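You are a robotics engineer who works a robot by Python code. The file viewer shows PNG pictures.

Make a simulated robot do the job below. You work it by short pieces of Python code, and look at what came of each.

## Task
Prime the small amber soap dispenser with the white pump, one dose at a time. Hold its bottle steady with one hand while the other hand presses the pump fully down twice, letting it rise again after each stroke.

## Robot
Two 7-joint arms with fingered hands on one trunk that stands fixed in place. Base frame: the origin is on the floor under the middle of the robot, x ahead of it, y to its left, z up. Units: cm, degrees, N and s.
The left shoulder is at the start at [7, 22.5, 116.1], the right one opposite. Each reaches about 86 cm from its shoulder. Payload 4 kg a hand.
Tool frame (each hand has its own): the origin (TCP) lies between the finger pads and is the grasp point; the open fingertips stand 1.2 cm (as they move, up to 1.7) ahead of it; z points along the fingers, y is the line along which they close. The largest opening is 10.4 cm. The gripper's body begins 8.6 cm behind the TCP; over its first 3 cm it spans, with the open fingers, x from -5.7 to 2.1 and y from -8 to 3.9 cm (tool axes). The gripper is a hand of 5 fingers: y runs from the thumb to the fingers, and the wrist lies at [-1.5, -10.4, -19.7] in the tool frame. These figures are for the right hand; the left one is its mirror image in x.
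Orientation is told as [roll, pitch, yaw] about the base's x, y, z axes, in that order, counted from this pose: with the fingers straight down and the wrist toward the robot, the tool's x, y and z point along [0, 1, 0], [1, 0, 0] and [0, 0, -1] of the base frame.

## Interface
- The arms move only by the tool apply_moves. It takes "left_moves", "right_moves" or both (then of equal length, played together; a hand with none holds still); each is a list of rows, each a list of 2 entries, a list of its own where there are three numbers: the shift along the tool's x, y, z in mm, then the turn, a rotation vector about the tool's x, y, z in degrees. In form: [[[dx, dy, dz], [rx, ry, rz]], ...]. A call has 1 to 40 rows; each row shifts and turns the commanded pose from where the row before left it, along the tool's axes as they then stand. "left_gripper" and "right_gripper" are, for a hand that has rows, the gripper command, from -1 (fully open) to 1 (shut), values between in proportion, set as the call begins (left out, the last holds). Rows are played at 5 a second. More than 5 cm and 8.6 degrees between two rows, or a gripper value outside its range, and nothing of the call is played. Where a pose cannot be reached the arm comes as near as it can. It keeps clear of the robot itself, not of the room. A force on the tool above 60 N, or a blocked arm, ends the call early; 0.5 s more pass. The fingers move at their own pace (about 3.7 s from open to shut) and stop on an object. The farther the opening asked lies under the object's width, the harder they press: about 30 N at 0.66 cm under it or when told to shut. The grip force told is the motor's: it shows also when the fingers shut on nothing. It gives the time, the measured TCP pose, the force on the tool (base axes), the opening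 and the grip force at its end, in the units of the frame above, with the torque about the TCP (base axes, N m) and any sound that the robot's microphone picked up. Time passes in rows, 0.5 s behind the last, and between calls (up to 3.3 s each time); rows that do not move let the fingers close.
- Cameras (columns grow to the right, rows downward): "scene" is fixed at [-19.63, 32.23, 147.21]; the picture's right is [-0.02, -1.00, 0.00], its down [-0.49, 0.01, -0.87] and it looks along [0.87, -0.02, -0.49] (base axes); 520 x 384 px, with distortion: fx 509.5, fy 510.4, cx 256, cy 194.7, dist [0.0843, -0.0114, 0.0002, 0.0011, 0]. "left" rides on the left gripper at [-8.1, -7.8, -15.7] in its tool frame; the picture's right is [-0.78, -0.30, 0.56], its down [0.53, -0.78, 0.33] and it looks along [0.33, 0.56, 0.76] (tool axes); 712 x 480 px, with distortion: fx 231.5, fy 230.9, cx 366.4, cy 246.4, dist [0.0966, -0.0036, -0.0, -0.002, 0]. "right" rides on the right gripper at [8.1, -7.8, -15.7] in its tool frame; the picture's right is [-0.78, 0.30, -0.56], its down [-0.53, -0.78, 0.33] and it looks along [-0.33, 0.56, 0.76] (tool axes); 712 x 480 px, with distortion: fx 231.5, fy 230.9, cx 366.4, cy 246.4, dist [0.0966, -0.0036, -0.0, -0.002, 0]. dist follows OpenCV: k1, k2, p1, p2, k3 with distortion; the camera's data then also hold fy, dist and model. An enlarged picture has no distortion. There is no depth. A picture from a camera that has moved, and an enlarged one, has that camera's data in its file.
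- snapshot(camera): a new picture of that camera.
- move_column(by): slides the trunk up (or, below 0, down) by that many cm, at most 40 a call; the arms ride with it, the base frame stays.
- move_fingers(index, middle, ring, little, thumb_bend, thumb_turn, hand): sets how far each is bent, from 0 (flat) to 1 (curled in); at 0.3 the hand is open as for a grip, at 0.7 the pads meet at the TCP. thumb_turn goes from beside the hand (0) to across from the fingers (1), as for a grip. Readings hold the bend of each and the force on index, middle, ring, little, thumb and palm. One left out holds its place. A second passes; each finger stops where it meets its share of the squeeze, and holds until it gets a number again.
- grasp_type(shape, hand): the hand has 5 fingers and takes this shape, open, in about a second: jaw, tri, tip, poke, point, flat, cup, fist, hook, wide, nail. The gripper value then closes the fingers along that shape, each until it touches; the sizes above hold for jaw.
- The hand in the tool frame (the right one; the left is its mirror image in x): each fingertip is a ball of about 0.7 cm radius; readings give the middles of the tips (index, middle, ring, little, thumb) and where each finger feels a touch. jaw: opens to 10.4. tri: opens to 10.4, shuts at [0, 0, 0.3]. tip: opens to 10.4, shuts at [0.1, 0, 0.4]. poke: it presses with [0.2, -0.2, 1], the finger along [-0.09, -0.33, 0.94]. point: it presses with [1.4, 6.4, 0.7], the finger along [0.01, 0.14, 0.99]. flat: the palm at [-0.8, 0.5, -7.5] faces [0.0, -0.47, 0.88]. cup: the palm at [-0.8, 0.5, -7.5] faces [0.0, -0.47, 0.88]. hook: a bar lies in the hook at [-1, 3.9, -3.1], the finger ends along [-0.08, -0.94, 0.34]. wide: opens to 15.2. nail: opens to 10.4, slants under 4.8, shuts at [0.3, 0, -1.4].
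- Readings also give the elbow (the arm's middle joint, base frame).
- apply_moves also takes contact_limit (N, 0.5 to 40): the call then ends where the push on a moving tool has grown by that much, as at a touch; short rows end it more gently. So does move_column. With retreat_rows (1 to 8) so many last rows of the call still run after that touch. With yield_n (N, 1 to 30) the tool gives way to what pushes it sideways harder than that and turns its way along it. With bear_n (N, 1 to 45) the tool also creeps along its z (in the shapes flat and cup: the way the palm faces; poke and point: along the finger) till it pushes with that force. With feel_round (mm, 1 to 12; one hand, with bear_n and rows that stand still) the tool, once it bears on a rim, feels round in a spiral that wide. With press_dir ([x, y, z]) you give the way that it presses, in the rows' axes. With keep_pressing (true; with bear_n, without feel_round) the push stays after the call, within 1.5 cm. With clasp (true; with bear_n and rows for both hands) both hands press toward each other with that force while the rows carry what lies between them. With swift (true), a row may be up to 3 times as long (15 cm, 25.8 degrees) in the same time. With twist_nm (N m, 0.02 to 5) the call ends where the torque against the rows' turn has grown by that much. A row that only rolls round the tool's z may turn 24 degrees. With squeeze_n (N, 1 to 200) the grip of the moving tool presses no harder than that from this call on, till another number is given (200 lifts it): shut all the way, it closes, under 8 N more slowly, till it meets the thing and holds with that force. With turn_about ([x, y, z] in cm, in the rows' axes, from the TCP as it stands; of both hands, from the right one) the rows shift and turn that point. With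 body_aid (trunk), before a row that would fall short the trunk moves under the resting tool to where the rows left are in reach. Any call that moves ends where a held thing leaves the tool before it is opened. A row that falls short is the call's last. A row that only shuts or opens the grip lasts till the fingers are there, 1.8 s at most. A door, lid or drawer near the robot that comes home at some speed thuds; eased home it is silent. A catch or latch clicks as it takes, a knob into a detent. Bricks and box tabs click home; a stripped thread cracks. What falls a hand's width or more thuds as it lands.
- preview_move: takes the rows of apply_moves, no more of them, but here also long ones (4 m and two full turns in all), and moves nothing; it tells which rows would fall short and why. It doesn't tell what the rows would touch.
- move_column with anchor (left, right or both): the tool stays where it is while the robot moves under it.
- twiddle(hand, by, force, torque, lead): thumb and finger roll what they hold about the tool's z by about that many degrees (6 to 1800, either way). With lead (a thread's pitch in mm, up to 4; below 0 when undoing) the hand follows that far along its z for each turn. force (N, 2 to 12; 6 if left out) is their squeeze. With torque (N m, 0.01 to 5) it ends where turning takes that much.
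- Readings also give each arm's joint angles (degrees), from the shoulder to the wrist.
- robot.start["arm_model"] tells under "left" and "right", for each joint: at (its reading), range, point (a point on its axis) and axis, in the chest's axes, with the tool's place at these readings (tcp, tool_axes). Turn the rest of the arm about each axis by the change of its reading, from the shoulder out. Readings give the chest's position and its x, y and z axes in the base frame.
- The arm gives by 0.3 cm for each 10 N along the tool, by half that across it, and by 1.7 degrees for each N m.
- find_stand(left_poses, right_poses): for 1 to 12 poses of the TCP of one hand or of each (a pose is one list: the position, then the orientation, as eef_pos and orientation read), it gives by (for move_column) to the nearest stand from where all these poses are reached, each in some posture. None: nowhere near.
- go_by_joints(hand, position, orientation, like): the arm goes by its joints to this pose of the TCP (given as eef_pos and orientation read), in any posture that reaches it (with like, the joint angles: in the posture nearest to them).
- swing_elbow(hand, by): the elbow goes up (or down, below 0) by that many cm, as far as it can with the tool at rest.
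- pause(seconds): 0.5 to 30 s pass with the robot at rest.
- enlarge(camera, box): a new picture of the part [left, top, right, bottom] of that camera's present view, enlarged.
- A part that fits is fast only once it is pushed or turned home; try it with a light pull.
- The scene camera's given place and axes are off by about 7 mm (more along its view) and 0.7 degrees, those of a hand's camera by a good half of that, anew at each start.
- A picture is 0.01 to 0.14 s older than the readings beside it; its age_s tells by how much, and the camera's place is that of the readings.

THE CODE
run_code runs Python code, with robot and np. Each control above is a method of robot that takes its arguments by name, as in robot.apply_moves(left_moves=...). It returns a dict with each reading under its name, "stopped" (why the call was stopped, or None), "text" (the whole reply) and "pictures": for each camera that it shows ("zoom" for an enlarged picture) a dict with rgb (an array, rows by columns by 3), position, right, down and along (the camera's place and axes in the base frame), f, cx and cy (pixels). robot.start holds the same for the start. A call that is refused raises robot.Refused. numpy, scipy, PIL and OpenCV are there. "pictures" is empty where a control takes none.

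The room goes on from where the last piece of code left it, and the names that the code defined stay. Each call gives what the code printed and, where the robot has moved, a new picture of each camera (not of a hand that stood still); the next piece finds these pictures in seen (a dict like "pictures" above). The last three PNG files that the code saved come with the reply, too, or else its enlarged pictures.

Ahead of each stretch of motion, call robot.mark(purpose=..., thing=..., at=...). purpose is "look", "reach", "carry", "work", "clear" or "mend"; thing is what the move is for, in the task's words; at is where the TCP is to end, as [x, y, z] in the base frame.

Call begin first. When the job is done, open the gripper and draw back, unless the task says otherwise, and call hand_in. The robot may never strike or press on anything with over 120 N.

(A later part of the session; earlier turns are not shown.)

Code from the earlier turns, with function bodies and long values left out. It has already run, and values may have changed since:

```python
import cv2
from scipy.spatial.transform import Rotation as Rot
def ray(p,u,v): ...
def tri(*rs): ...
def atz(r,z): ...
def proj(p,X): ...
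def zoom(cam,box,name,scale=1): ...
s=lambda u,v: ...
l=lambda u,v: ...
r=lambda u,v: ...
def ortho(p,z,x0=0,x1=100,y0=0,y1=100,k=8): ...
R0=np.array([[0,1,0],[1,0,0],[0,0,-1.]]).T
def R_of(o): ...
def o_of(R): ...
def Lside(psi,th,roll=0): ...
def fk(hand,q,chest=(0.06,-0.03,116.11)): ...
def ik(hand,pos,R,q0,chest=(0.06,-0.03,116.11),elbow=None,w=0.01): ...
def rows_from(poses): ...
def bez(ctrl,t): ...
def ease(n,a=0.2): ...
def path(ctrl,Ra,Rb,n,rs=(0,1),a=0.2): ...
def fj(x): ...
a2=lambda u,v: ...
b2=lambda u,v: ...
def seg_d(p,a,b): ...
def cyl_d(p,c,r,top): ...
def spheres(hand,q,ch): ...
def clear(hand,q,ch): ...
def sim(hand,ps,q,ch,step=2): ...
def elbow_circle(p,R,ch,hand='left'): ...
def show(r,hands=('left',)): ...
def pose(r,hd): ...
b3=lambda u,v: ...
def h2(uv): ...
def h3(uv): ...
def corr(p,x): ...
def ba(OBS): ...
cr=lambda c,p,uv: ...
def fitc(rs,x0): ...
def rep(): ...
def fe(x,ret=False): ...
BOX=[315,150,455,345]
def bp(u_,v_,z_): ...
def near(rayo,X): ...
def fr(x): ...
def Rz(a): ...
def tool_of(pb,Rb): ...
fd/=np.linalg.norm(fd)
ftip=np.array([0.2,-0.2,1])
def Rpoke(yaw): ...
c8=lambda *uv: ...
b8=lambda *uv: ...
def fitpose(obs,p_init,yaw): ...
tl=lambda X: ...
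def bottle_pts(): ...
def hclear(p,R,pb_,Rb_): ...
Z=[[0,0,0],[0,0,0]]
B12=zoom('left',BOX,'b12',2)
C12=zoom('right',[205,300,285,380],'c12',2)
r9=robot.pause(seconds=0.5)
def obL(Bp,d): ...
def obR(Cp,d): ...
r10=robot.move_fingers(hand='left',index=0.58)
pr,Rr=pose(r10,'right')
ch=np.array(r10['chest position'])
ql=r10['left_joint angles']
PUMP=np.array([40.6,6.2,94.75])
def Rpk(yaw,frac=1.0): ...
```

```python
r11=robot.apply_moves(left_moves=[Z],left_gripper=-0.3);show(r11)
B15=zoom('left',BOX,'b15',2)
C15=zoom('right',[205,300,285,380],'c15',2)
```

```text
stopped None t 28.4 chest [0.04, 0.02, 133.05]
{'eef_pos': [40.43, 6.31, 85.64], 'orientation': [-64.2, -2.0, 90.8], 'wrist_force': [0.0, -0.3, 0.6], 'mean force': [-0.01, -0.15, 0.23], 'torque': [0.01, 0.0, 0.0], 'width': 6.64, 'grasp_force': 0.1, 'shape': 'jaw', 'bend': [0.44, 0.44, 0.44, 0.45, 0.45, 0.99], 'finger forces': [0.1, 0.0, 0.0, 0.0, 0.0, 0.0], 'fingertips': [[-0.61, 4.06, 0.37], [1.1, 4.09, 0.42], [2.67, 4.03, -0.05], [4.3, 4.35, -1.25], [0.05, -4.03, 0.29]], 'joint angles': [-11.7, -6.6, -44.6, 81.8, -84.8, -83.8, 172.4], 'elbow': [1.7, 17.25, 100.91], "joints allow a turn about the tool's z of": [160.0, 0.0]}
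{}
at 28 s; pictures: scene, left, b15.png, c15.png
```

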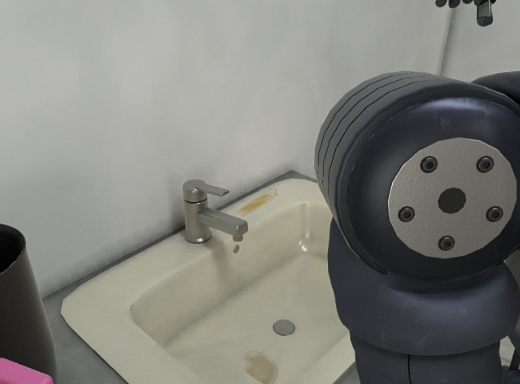

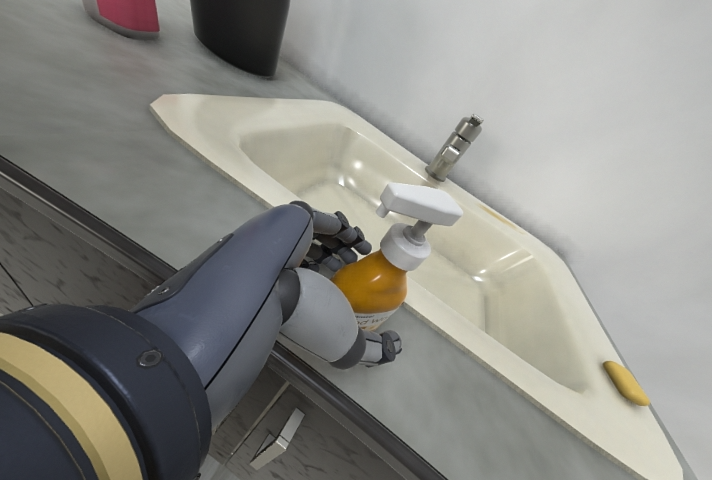

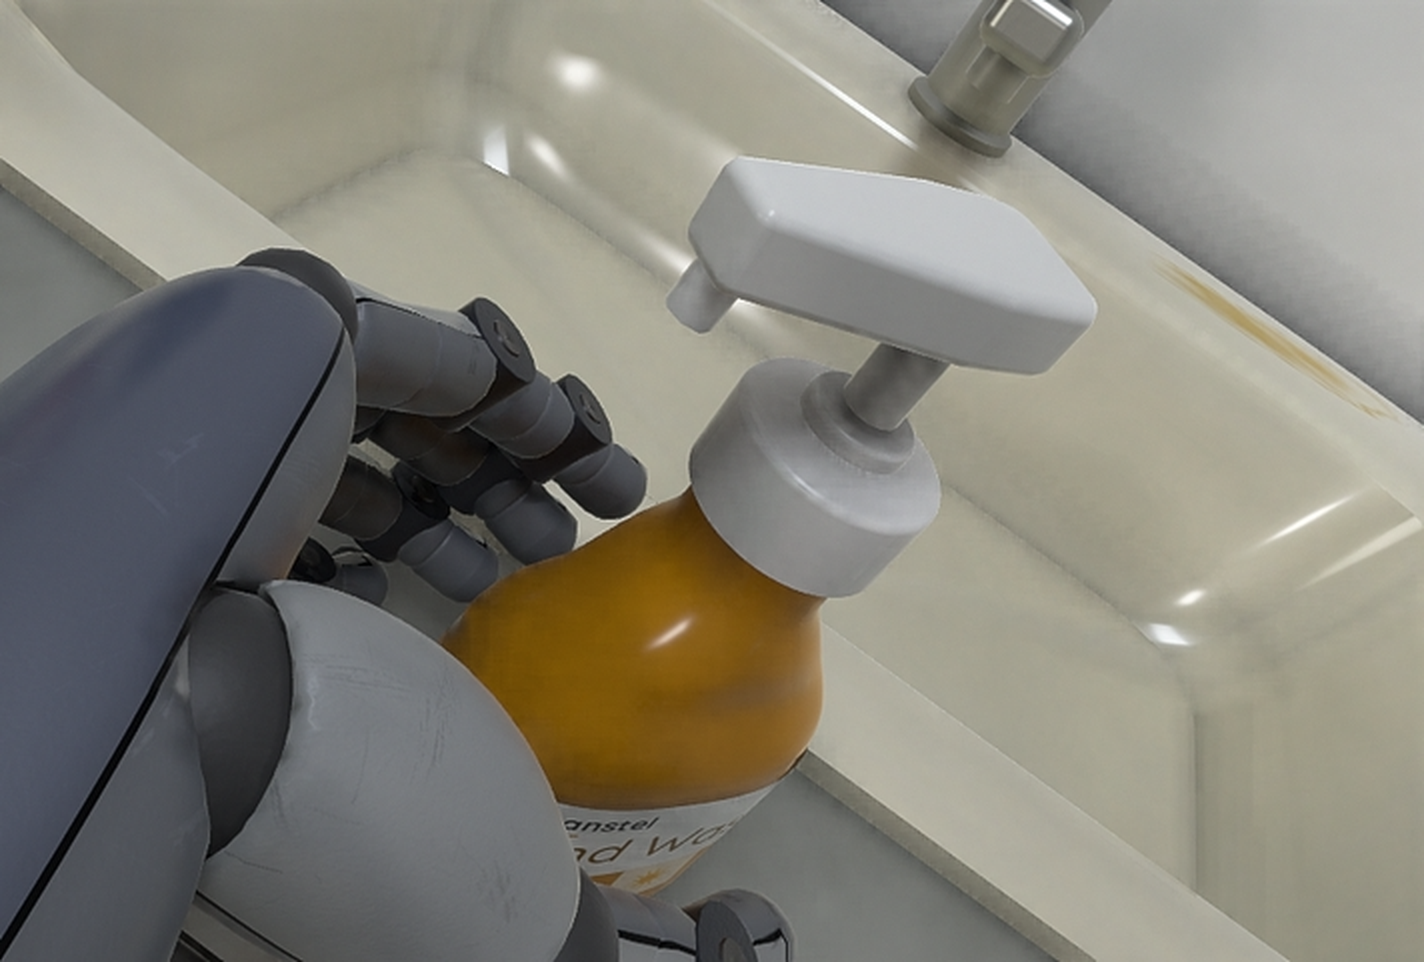

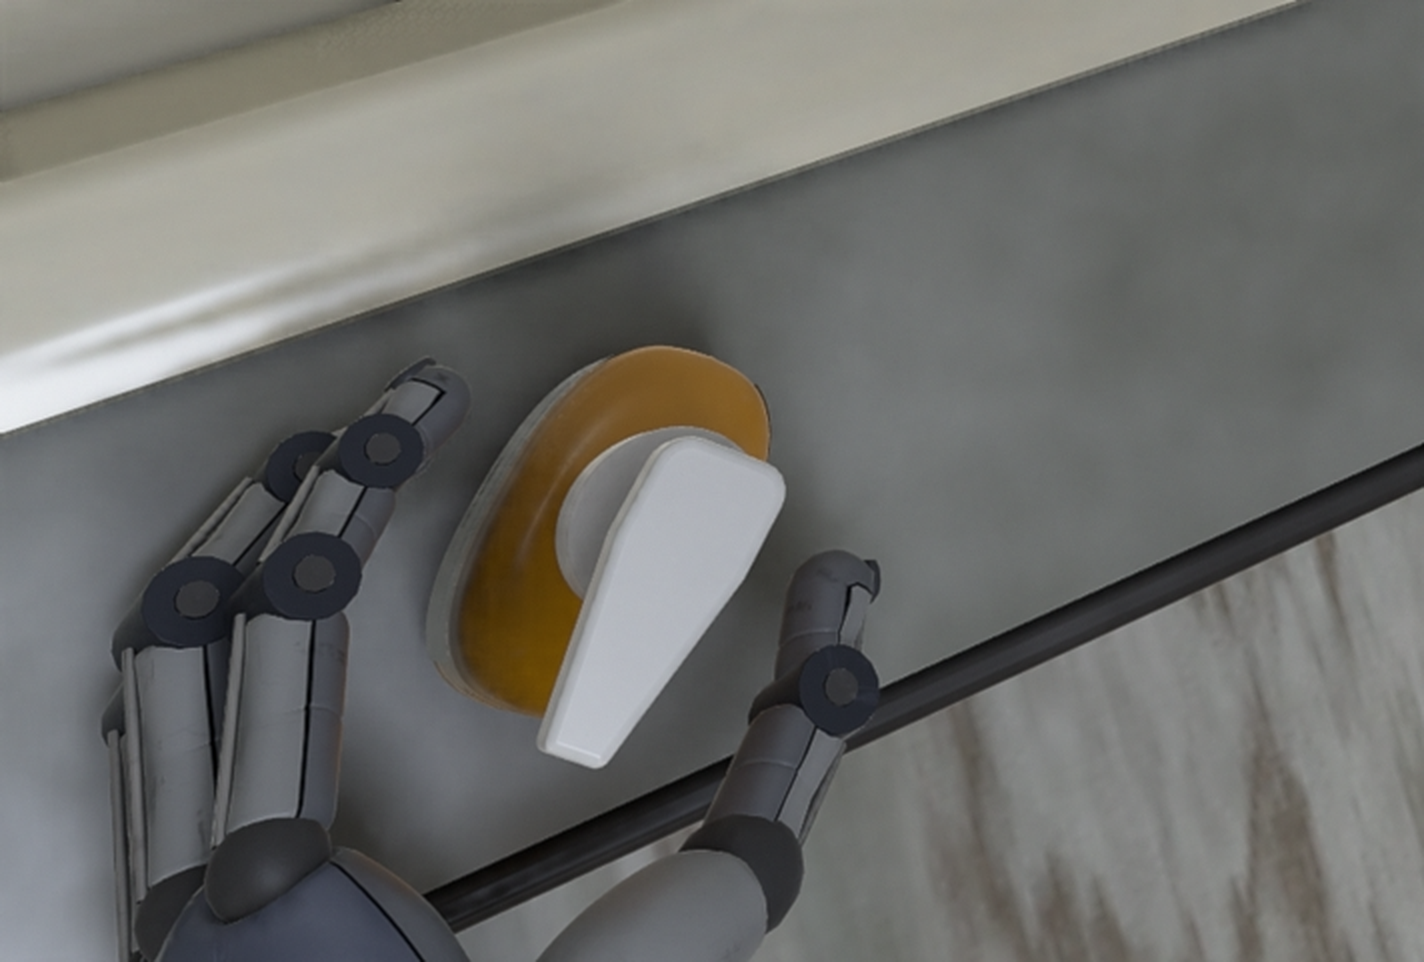

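```python
r12=robot.apply_moves(left_moves=[Z],left_gripper=1,squeeze_n=12);show(r12)
B16=zoom('left',BOX,'b16',2)
C16=zoom('right',[205,300,285,380],'c16',2)
```

```text
stopped None t 30.5 chest [0.03, 0.02, 133.05]
{'eef_pos': [40.43, 6.32, 85.64], 'orientation': [-64.2, -2.1, 90.8], 'wrist_force': [-0.3, -0.5, 0.6], 'mean force': [0.01, 0.32, 0.14], 'torque': [0.03, 0.02, -0.01], 'width': 3.32, 'grasp_force': 12.3, 'shape': 'jaw', 'bend': [0.58, 0.58, 0.59, 0.63, 0.55, 1.0], 'finger forces': [6.1, 4.3, 1.6, 0.0, 11.9, 0.0], 'fingertips': [[-0.58, 2.27, 0.41], [1.1, 2.3, 0.43], [2.73, 2.22, 0.07], [4.24, 1.89, -1.17], [0.02, -2.81, 0.33]], 'touch': [[-0.61, 1.78, 0.4], [1.14, 1.8, 0.42], [2.76, 1.69, 0.04], None, [0.04, -2.28, 0.37]], 'joint angles': [-11.7, -6.6, -44.6, 81.7, -84.9, -83.8, 172.4], 'elbow': [1.7, 17.25, 100.91], "joints allow a turn about the tool's z of": [160.0, 0.0]}
{}
at 31 s; pictures: scene, left, b16.png, c16.png
```

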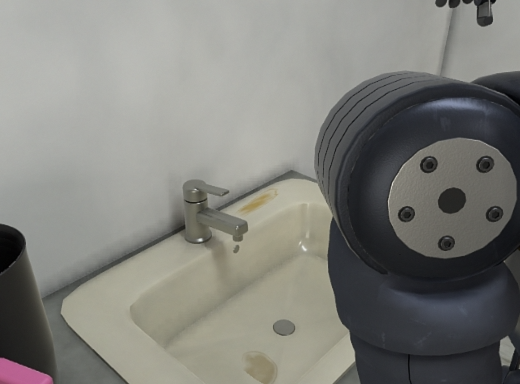

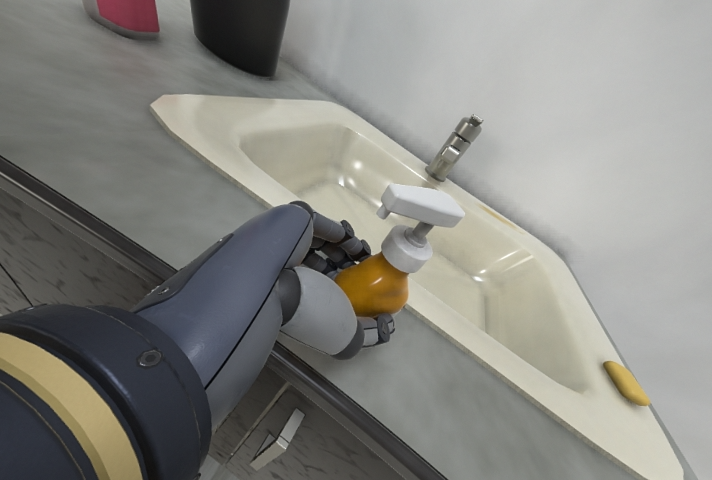

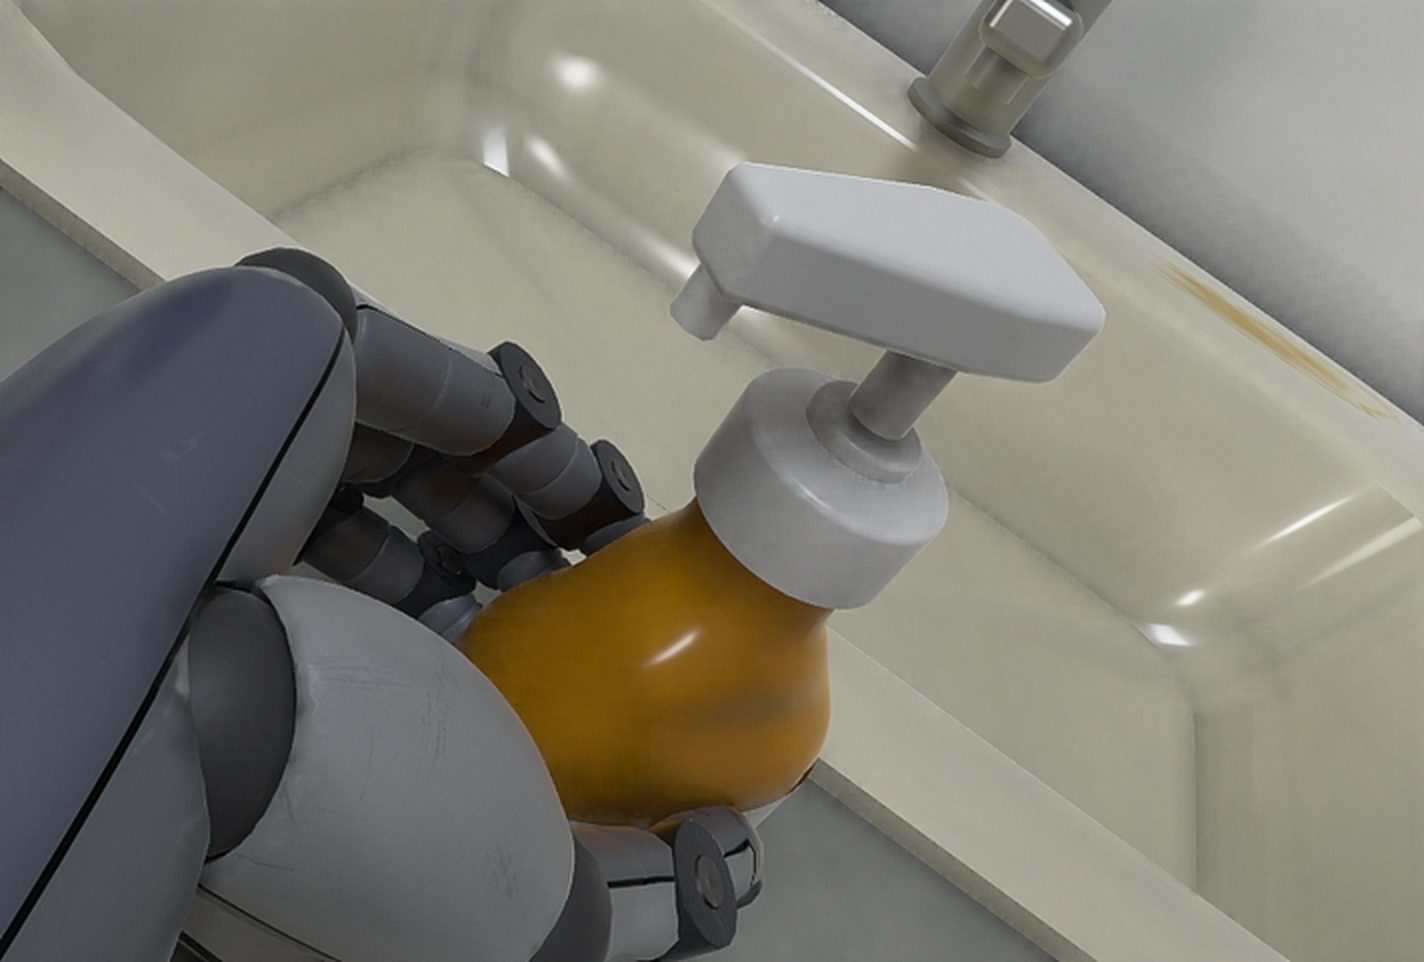

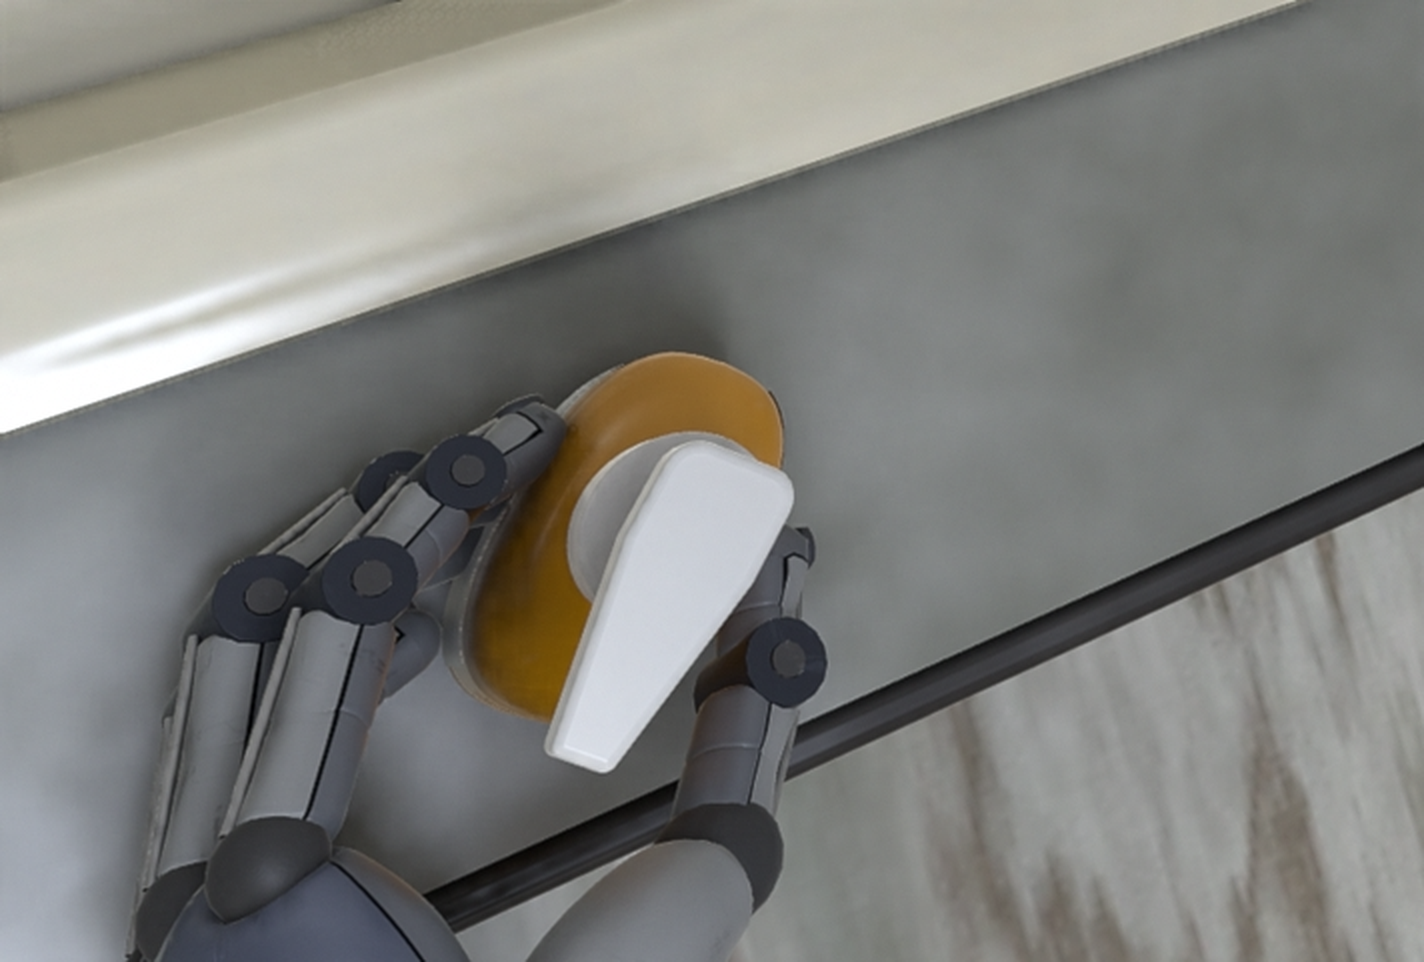

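```python
pr,Rr=pose(r12,'right');ch=np.array(r12['chest position']);ql=r12['left_joint angles']
for frac in (1,.75):
  for yaw in (-15,-22,-30):
    Rp=Rpk(yaw,frac);pt=PUMP+[0,0,-2.2]-Rp@ftip
    pp_=path([pr,pt+[0,0,5]],Rr,Rp,16)+[(pt,Rp)];q=r12['right_joint angles']
    for p_,R_ in pp_:q,e=ik('right',p_,R_,q,chest=ch)
    d=min((round(float(np.linalg.norm(a-b)-ra-rb),1),i,j+4) for i,(a,ra) in enumerate(spheres('left',ql,ch)) for j,(b,rb) in enumerate(spheres('right',q,ch)[4:]))
    print(frac,yaw,d,q.round(0),fk('right',q,ch)[2][3].round(0),robot.preview_move(right_moves=rows_from(pp_))['text'].split('\n')[0][:150])
```

```text
1 -15 (2.7, 9, 7) [  83.  -16. -134.  105. -143.  100.  -24.] [ 38. -12. 128.] every row is in reach
1 -22 (3.3, 9, 7) [  83.  -18. -133.  102. -136.  102.  -20.] [ 38. -11. 128.] every row is in reach
1 -30 (4.0, 9, 7) [  83.  -21. -133.   97. -128.  103.  -17.] [ 37.  -9. 128.] every row is in reach
0.75 -15 (3.4, 9, 7) [  84.  -13. -131.  106. -141.   96.  -28.] [ 39. -14. 129.] every row is in reach
0.75 -22 (3.8, 9, 7) [  84.  -16. -131.  102. -134.   98.  -24.] [ 38. -12. 129.] every row is in reach
0.75 -30 (4.4, 9, 7) [  84.  -18. -130.   98. -127.  100.  -20.] [ 38. -11. 129.] every row is in reach
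at 31 s; pictures: scene
```

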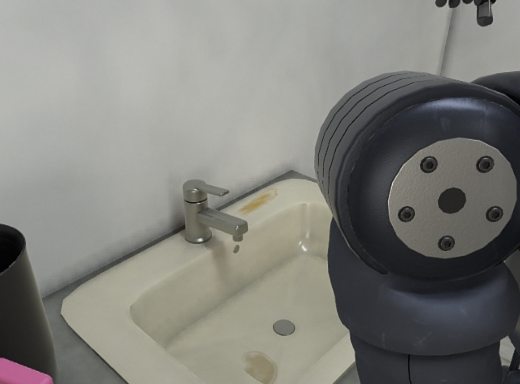

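```python
Rp=Rpk(-20,0.85);ph=PUMP+[0,0,2.0]-Rp@ftip
robot.mark(purpose='reach',thing='white pump of the soap dispenser',at=ph.round(1).tolist())
r13=robot.grasp_type(shape='poke',hand='right');show(r13,('right',))
pr,Rr=pose(r13,'right')
rows=rows_from(path([pr,ph+[0,0,14],ph],Rr,Rp,15,rs=(0,.8),a=0.25));print(max(np.linalg.norm(x[0]) for x in rows))
pv=robot.preview_move(right_moves=rows)['text'];print(pv)
if pv.startswith('every row'):
    r14=robot.apply_moves(right_moves=rows);show(r14,('left','right'))
    BOXP=[345,120,505,290]
    B17=zoom('left',BOXP,'b17',2)
    C17=zoom('right',[270,240,390,360],'c17',2)
```

```text
stopped None t 32.1 chest [0.03, 0.02, 133.05]
{'eef_pos': [43.65, 6.51, 135.42], 'orientation': [-0.1, -0.1, 0.0], 'wrist_force': [-0.4, -0.3, 0.6], 'torque': [0.02, 0.0, -0.04], 'width': 0.0, 'grasp_force': 0.2, 'shape': 'poke', 'bend': [0.71, 0.9, 0.93, 0.92, 1.0, 0.89], 'finger forces': [0.0, 0.0, 0.0, 0.1, 0.0, 0.0], 'fingertips': [[0.18, 0.01, 0.29], [-0.85, -0.28, -4.26], [-2.51, -0.64, -5.23], [-3.85, -0.9, -5.55], [1.44, 0.32, -3.7]], 'joint angles': [123.6, 9.2, -83.1, 100.7, -92.1, 96.9, -88.9], 'elbow': [34.06, -26.0, 151.59]}
{}
38.26912259011188
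every row is in reach
right fingertips at the last pose, as now bent (base frame): [[40.5, 6.2, 97.5], [38.6, 5.3, 101.7], [37.5, 3.9, 102.4], [36.7, 2.8, 102.6], [40.0, 7.3, 101.4]]
stopped None t 35.6 chest [0.03, 0.02, 133.0]
{'eef_pos': [40.43, 6.31, 85.63], 'orientation': [-63.9, -1.9, 90.8], 'wrist_force': [0.1, 0.4, 0.3], 'torque': [0.01, 0.03, -0.01], 'width': 3.38, 'grasp_force': 11.5, 'shape': 'jaw', 'bend': [0.58, 0.58, 0.58, 0.63, 0.55, 1.0], 'finger forces': [5.8, 4.7, 1.6, 0.1, 12.4, 0.0], 'fingertips': [[-0.59, 2.22, 0.4], [1.1, 2.3, 0.43], [2.7, 2.29, 0.07], [4.22, 1.82, -1.19], [0.02, -2.81, 0.33]], 'touch': [[-0.63, 1.82, 0.44], [1.09, 1.83, 0.35], [2.6, 1.66, 0.04], None, [0.07, -2.26, 0.3]], 'joint angles': [-11.7, -6.6, -44.5, 81.9, -84.8, -83.8, 172.3], 'elbow': [1.7, 17.25, 100.91]}
{'eef_pos': [40.36, 6.04, 97.76], 'orientation': [4.7, -16.3, -20.6], 'wrist_force': [0.5, 0.5, -0.3], 'torque': [0.02, 0.0, -0.05], 'width': 0.0, 'grasp_force': 0.1, 'shape': 'poke', 'bend': [0.71, 0.93, 0.95, 0.96, 1.0, 1.0], 'finger forces': [0.0, 0.1, 0.1, 0.0, 0.0, 0.0], 'fingertips': [[0.32, -0.09, 0.2], [-0.85, -0.37, -4.74], [-2.53, -0.76, -5.49], [-3.66, -0.89, -6.24], [0.56, -0.35, -4.12]], 'joint angles': [70.0, -3.3, -112.2, 108.4, -155.3, 115.1, -44.7], 'elbow': [37.48, -18.67, 120.98], "joints allow a turn about the tool's z of": [270.0, -60.0]}
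{}
at 36 s; pictures: scene, right, b17.png, c17.png
```

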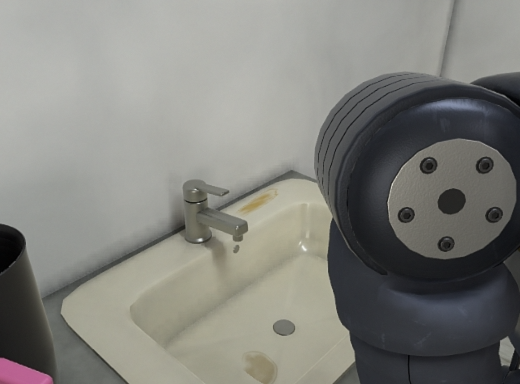

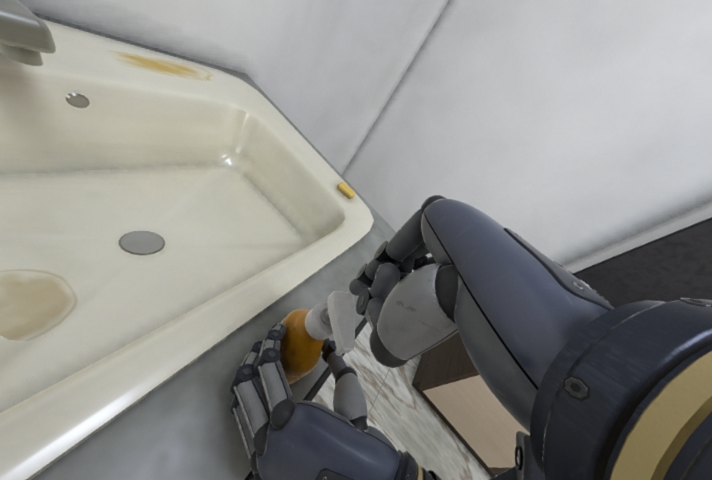

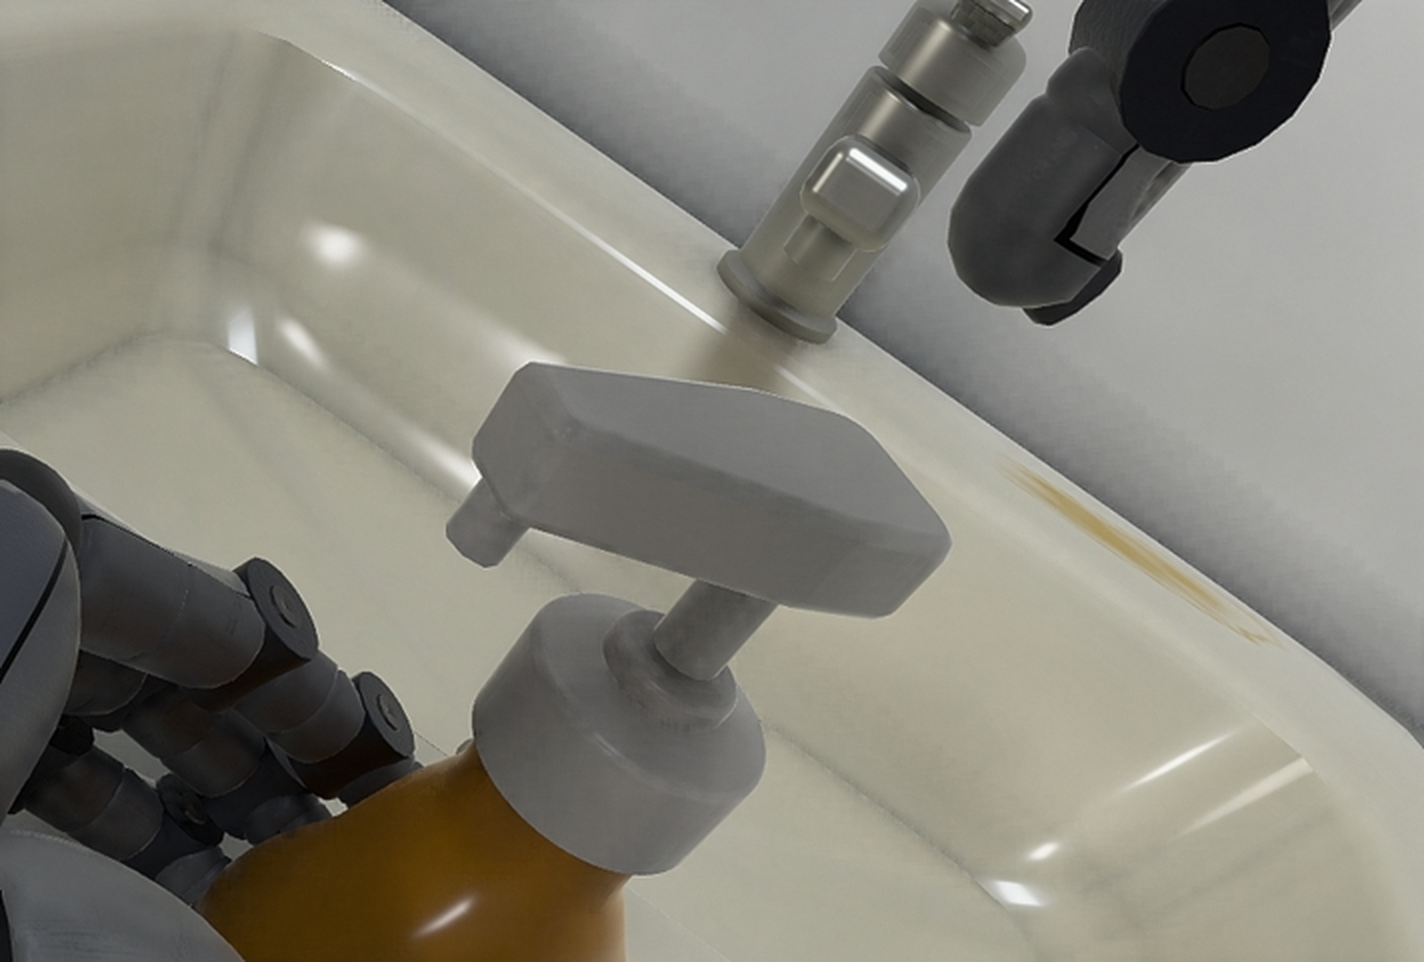

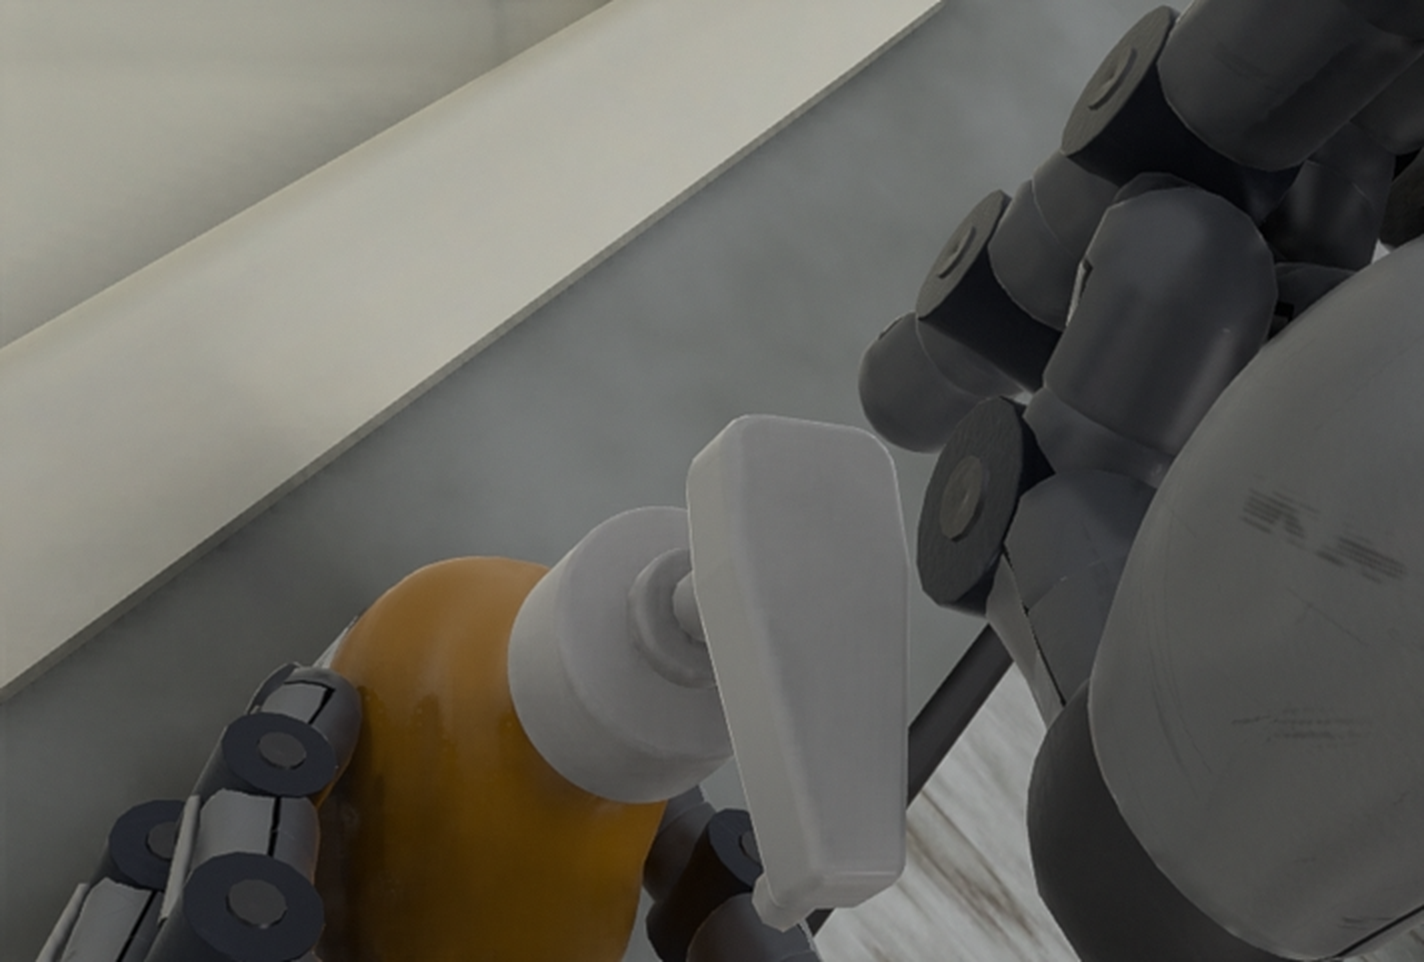

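```python
T={}
for n,a,b in [('tip',(1024,232),(924,386)),('hl_a',(535,370),(818,872)),('hl_b',(568,429),(895,866)),('bl',(850,420),(745,424)),('br',(940,530),(875,440)),('noz',(472,548),(783,912))]:
    T[n],e=tri(cr('left',B17,h2(a)),cr('right',C17,h2(b)));print(n,T[n],e)
fr_=(T['hl_a']+T['hl_b'])/2;bk=(T['bl']+T['br'])/2;ax=fr_+(bk-fr_)*3.75/4.9;print('axis top',ax,np.linalg.norm(bk-fr_))
rs=[cr('left',B17,h2(u_)) for u_ in [(473,725),(486,775),(530,828),(590,864),(640,875),(675,866)]]+[cr('right',C17,h2(u_)) for u_ in [(515,620),(508,670),(530,740),(580,788),(640,803)]]
print(fitc(rs,[40.6,6.2,90,1.56]))
p14,R14=pose(r14,'right');print(p14+R14@np.array(r14['right_fingertips'][0]))
print(robot.preview_move(right_moves=rows_from([(p14,R14),(p14-[0,0,2.5],R14),(p14-[0,0,5],R14)]))['text'])
```

```text
tip [40.45  6.26 97.47] [0.05, 0.05]
hl_a [36.66  6.39 94.91] [0.12, 0.12]
hl_b [36.68  5.57 94.94] [0.06, 0.06]
bl [41.14  6.93 95.02] [0.02, 0.02]
br [41.22  5.27 95.  ] [0.02, 0.02]
noz [36.75  5.89 93.33] [0.11, 0.11]
axis top [40.12153061  6.07183673 94.99005102] 4.51239681322465
(array([40.34,  6.05, 90.39,  1.62]), array([-0.11, -0.02,  0.02,  0.01,  0.01, -0.01, -0.02,  0.01,  0.05,
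        0.05,  0.02]))
[40.44259631  6.36717026 97.56859083]
every row is in reach
right fingertips at the last pose, as now bent (base frame): [[40.4, 6.3, 92.5], [38.3, 5.4, 97.1], [37.3, 4.0, 97.7], [36.5, 2.9, 98.2], [39.0, 6.8, 96.7]]
at 36 s; pictures: scene
```

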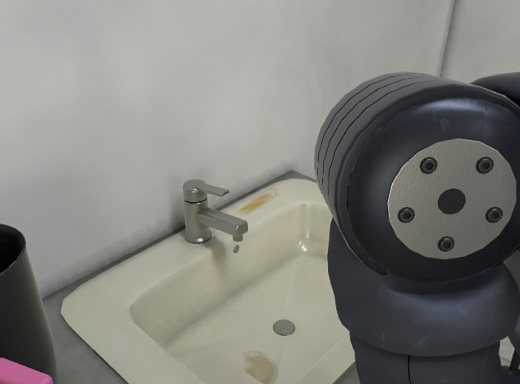

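```python
robot.mark(purpose='work',thing='white pump of the soap dispenser',at=(ph+[-.35,-.15,-3.6]).round(1).tolist())
def vrows(ds,R=None):
    R=Rp if R is None else R
    return [[[float(v) for v in R.T@np.array(d if np.ndim(d) else [0,0,d],float)*10],[0,0,0]] for d in ds]
r15=robot.apply_moves(right_moves=vrows([[-.15,-.07,-.4],[-.15,-.06,-.45],[-.05,-.02,-.45],-.3]+[-.2]*10+[0,0]),contact_limit=20);show(r15,('left','right'))
B18=zoom('left',BOXP,'b18',2)
C18=zoom('right',[270,240,390,360],'c18',2)
```

```text
stopped None t 39.3 chest [-0.08, -0.01, 133.11]
{'eef_pos': [40.4, 6.31, 85.65], 'orientation': [-64.0, -2.1, 90.8], 'wrist_force': [1.7, 0.7, 0.0], 'mean force': [1.71, 0.44, -0.05], 'torque': [0.04, -0.04, -0.02], 'width': 3.15, 'grasp_force': 12.1, 'shape': 'jaw', 'bend': [0.58, 0.58, 0.59, 0.63, 0.56, 1.0], 'finger forces': [5.9, 4.4, 1.8, 0.0, 12.0, 0.0], 'fingertips': [[-0.58, 2.28, 0.33], [1.1, 2.3, 0.43], [2.69, 2.19, -0.05], [4.22, 1.82, -1.19], [-0.01, -2.8, 0.39]], 'touch': [[-0.6, 1.76, 0.39], [1.12, 1.75, 0.45], [2.78, 1.68, 0.09], None, [0.04, -2.36, 0.3]], 'joint angles': [-11.6, -6.6, -44.5, 81.6, -84.8, -83.8, 172.5], 'elbow': [1.7, 17.25, 100.91]}
{'eef_pos': [39.95, 5.96, 94.8], 'orientation': [5.1, -16.6, -20.7], 'wrist_force': [-1.5, 0.1, 12.8], 'mean force': [-1.24, -0.6, 12.83], 'torque': [-0.02, -0.06, 0.02], 'width': 0.0, 'grasp_force': 0.1, 'shape': 'poke', 'bend': [0.71, 0.93, 0.95, 0.96, 1.0, 1.0], 'finger forces': [12.9, 0.0, 0.0, 0.1, 0.0, 0.0], 'fingertips': [[0.16, -0.02, 0.27], [-0.85, -0.37, -4.74], [-2.53, -0.76, -5.49], [-3.66, -0.89, -6.24], [0.56, -0.35, -4.12]], 'touch': [[0.33, 0.29, 1.04], None, None, None, None], 'joint angles': [63.0, -2.0, -112.2, 105.4, -163.7, 114.4, -47.7], 'elbow': [36.14, -19.49, 117.52], "joints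 allow a turn about the tool's z of": [270.0, -50.0]}
{}
at 39 s; pictures: scene, right, b18.png, c18.png
```

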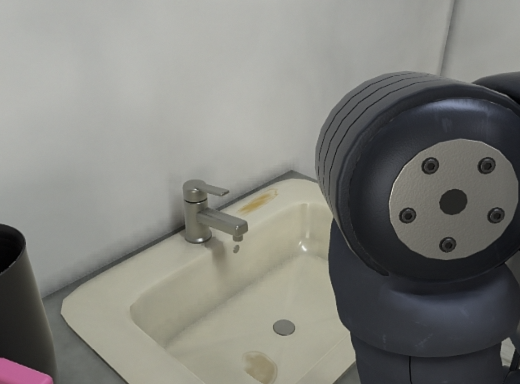

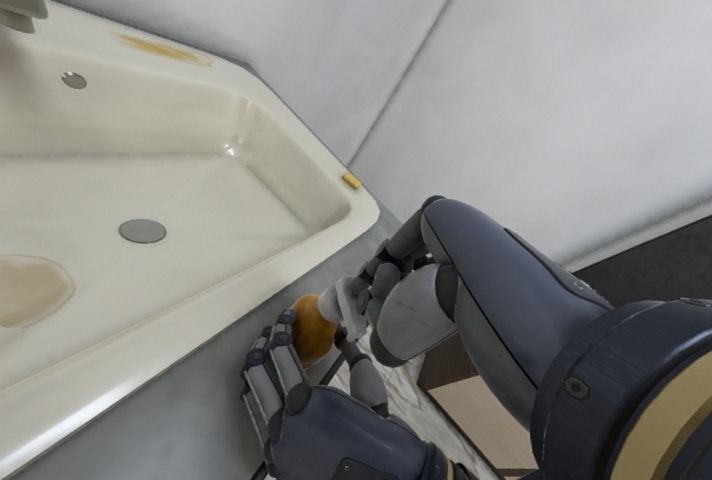

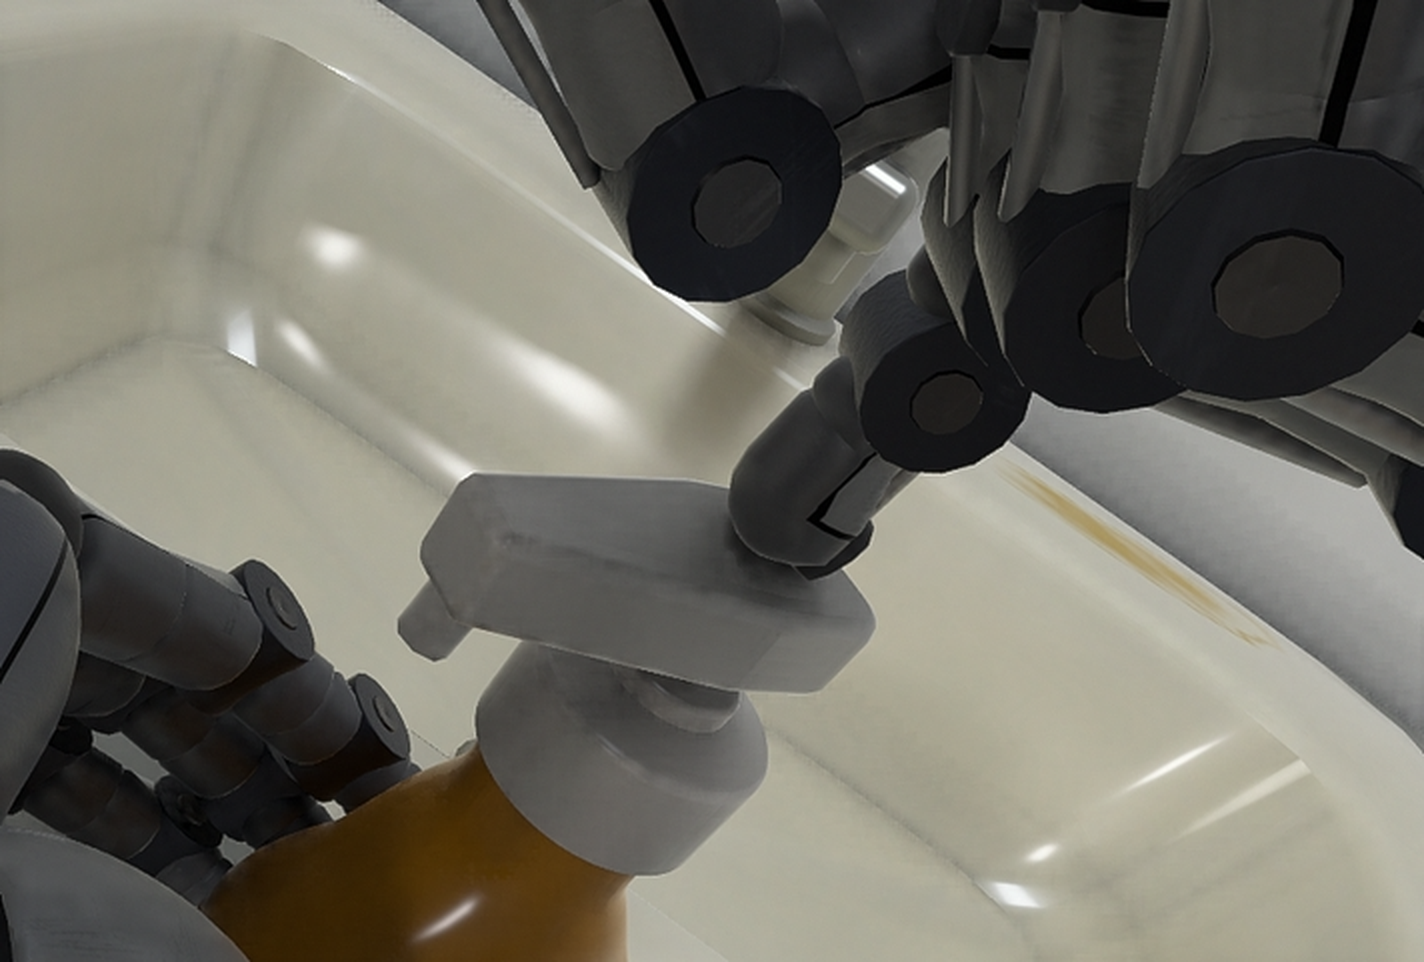

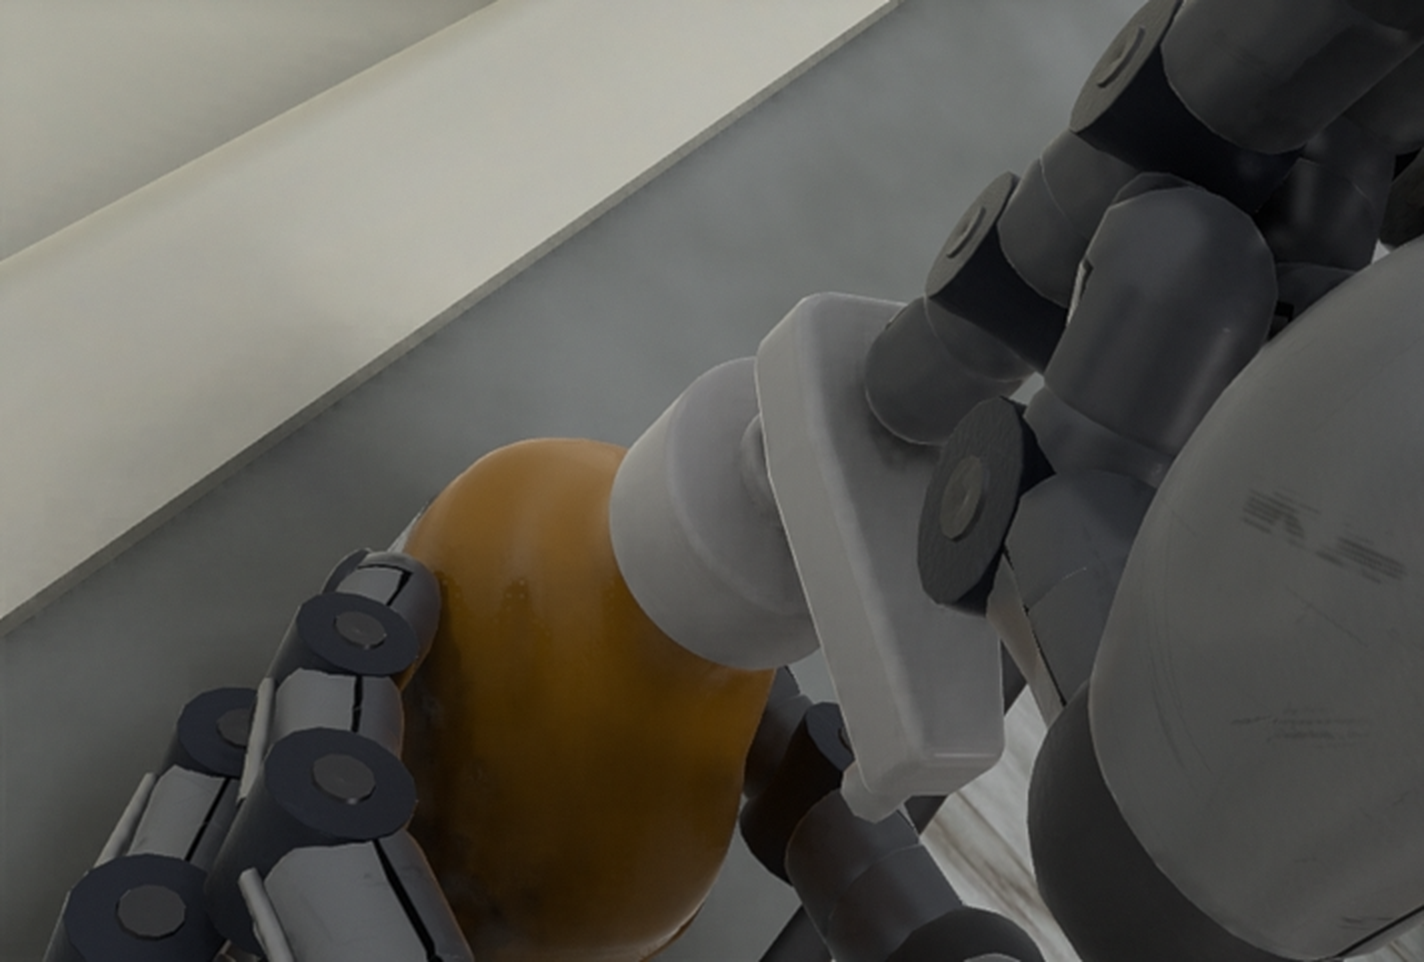

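```python
def depth(Bp,uv):
    out=[]
    for P_,q in((B17,(447,524)),(Bp,uv)):
        o,d=cr('left',P_,h2(q));t=((T['noz']-o)[:2]@d[:2])/(d[:2]@d[:2]);out.append((o+t*d)[2])
    return round(out[0]-out[1],2)
print(depth(B18,(398,621)))
r16=robot.apply_moves(right_moves=vrows([-.15]*4+[0,0]),contact_limit=12);show(r16,('left','right'))
B19=zoom('left',BOXP,'b19',2)
def track(Bp):
    a_=cv2.resize(cv2.cvtColor(B18['rgb'],cv2.COLOR_RGB2GRAY),None,fx=2,fy=2);b_=cv2.resize(cv2.cvtColor(Bp['rgb'],cv2.COLOR_RGB2GRAY),None,fx=2,fy=2)
    _,mx,_,loc=cv2.minMaxLoc(cv2.matchTemplate(b_,a_[570:675,380:490],cv2.TM_CCOEFF_NORMED));uv=(398+loc[0]-380,621+loc[1]-570)
    return round(mx,2),uv,depth(Bp,uv)
print(track(B19))
```

```text
1.18
stopped None t 40.7 chest [-0.24, 0.02, 133.04]
{'eef_pos': [40.39, 6.31, 85.65], 'orientation': [-64.2, -2.1, 90.8], 'wrist_force': [2.4, -0.5, -0.7], 'mean force': [1.81, 0.06, 0.19], 'torque': [0.03, 0.03, -0.02], 'width': 3.14, 'grasp_force': 11.7, 'shape': 'jaw', 'bend': [0.58, 0.58, 0.59, 0.63, 0.56, 1.0], 'finger forces': [5.7, 4.3, 1.7, 0.0, 11.8, 0.0], 'fingertips': [[-0.58, 2.28, 0.33], [1.1, 2.3, 0.43], [2.69, 2.19, -0.05], [4.22, 1.82, -1.19], [-0.01, -2.8, 0.39]], 'touch': [[-0.62, 1.77, 0.37], [1.09, 1.78, 0.45], [2.67, 1.67, 0.11], None, [-0.01, -2.32, 0.28]], 'joint angles': [-11.6, -6.7, -44.5, 81.5, -84.8, -83.8, 172.5], 'elbow': [1.8, 17.3, 100.49]}
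{'eef_pos': [39.83, 5.81, 94.58], 'orientation': [5.4, -16.8, -20.8], 'wrist_force': [-2.5, -0.1, 19.7], 'mean force': [-2.01, 0.73, 20.17], 'torque': [0.04, -0.15, 0.03], 'width': 0.0, 'grasp_force': 0.1, 'shape': 'poke', 'bend': [0.71, 0.93, 0.95, 0.96, 1.0, 1.0], 'finger forces': [19.9, 0.1, 0.0, 0.0, 0.1, 0.0], 'fingertips': [[0.16, -0.02, 0.27], [-0.85, -0.37, -4.74], [-2.53, -0.76, -5.49], [-3.66, -0.89, -6.24], [0.56, -0.35, -4.12]], 'touch': [[0.27, 0.36, 0.97], None, None, None, None], 'joint angles': [62.8, -2.0, -112.6, 105.2, -164.1, 114.2, -47.3], 'elbow': [35.89, -19.54, 117.2], "joints allow a turn about the tool's z of": [270.0, -50.0]}
{}
(0.98, (391, 634), np.float64(1.36))
at 41 s; pictures: scene, b19.png
```

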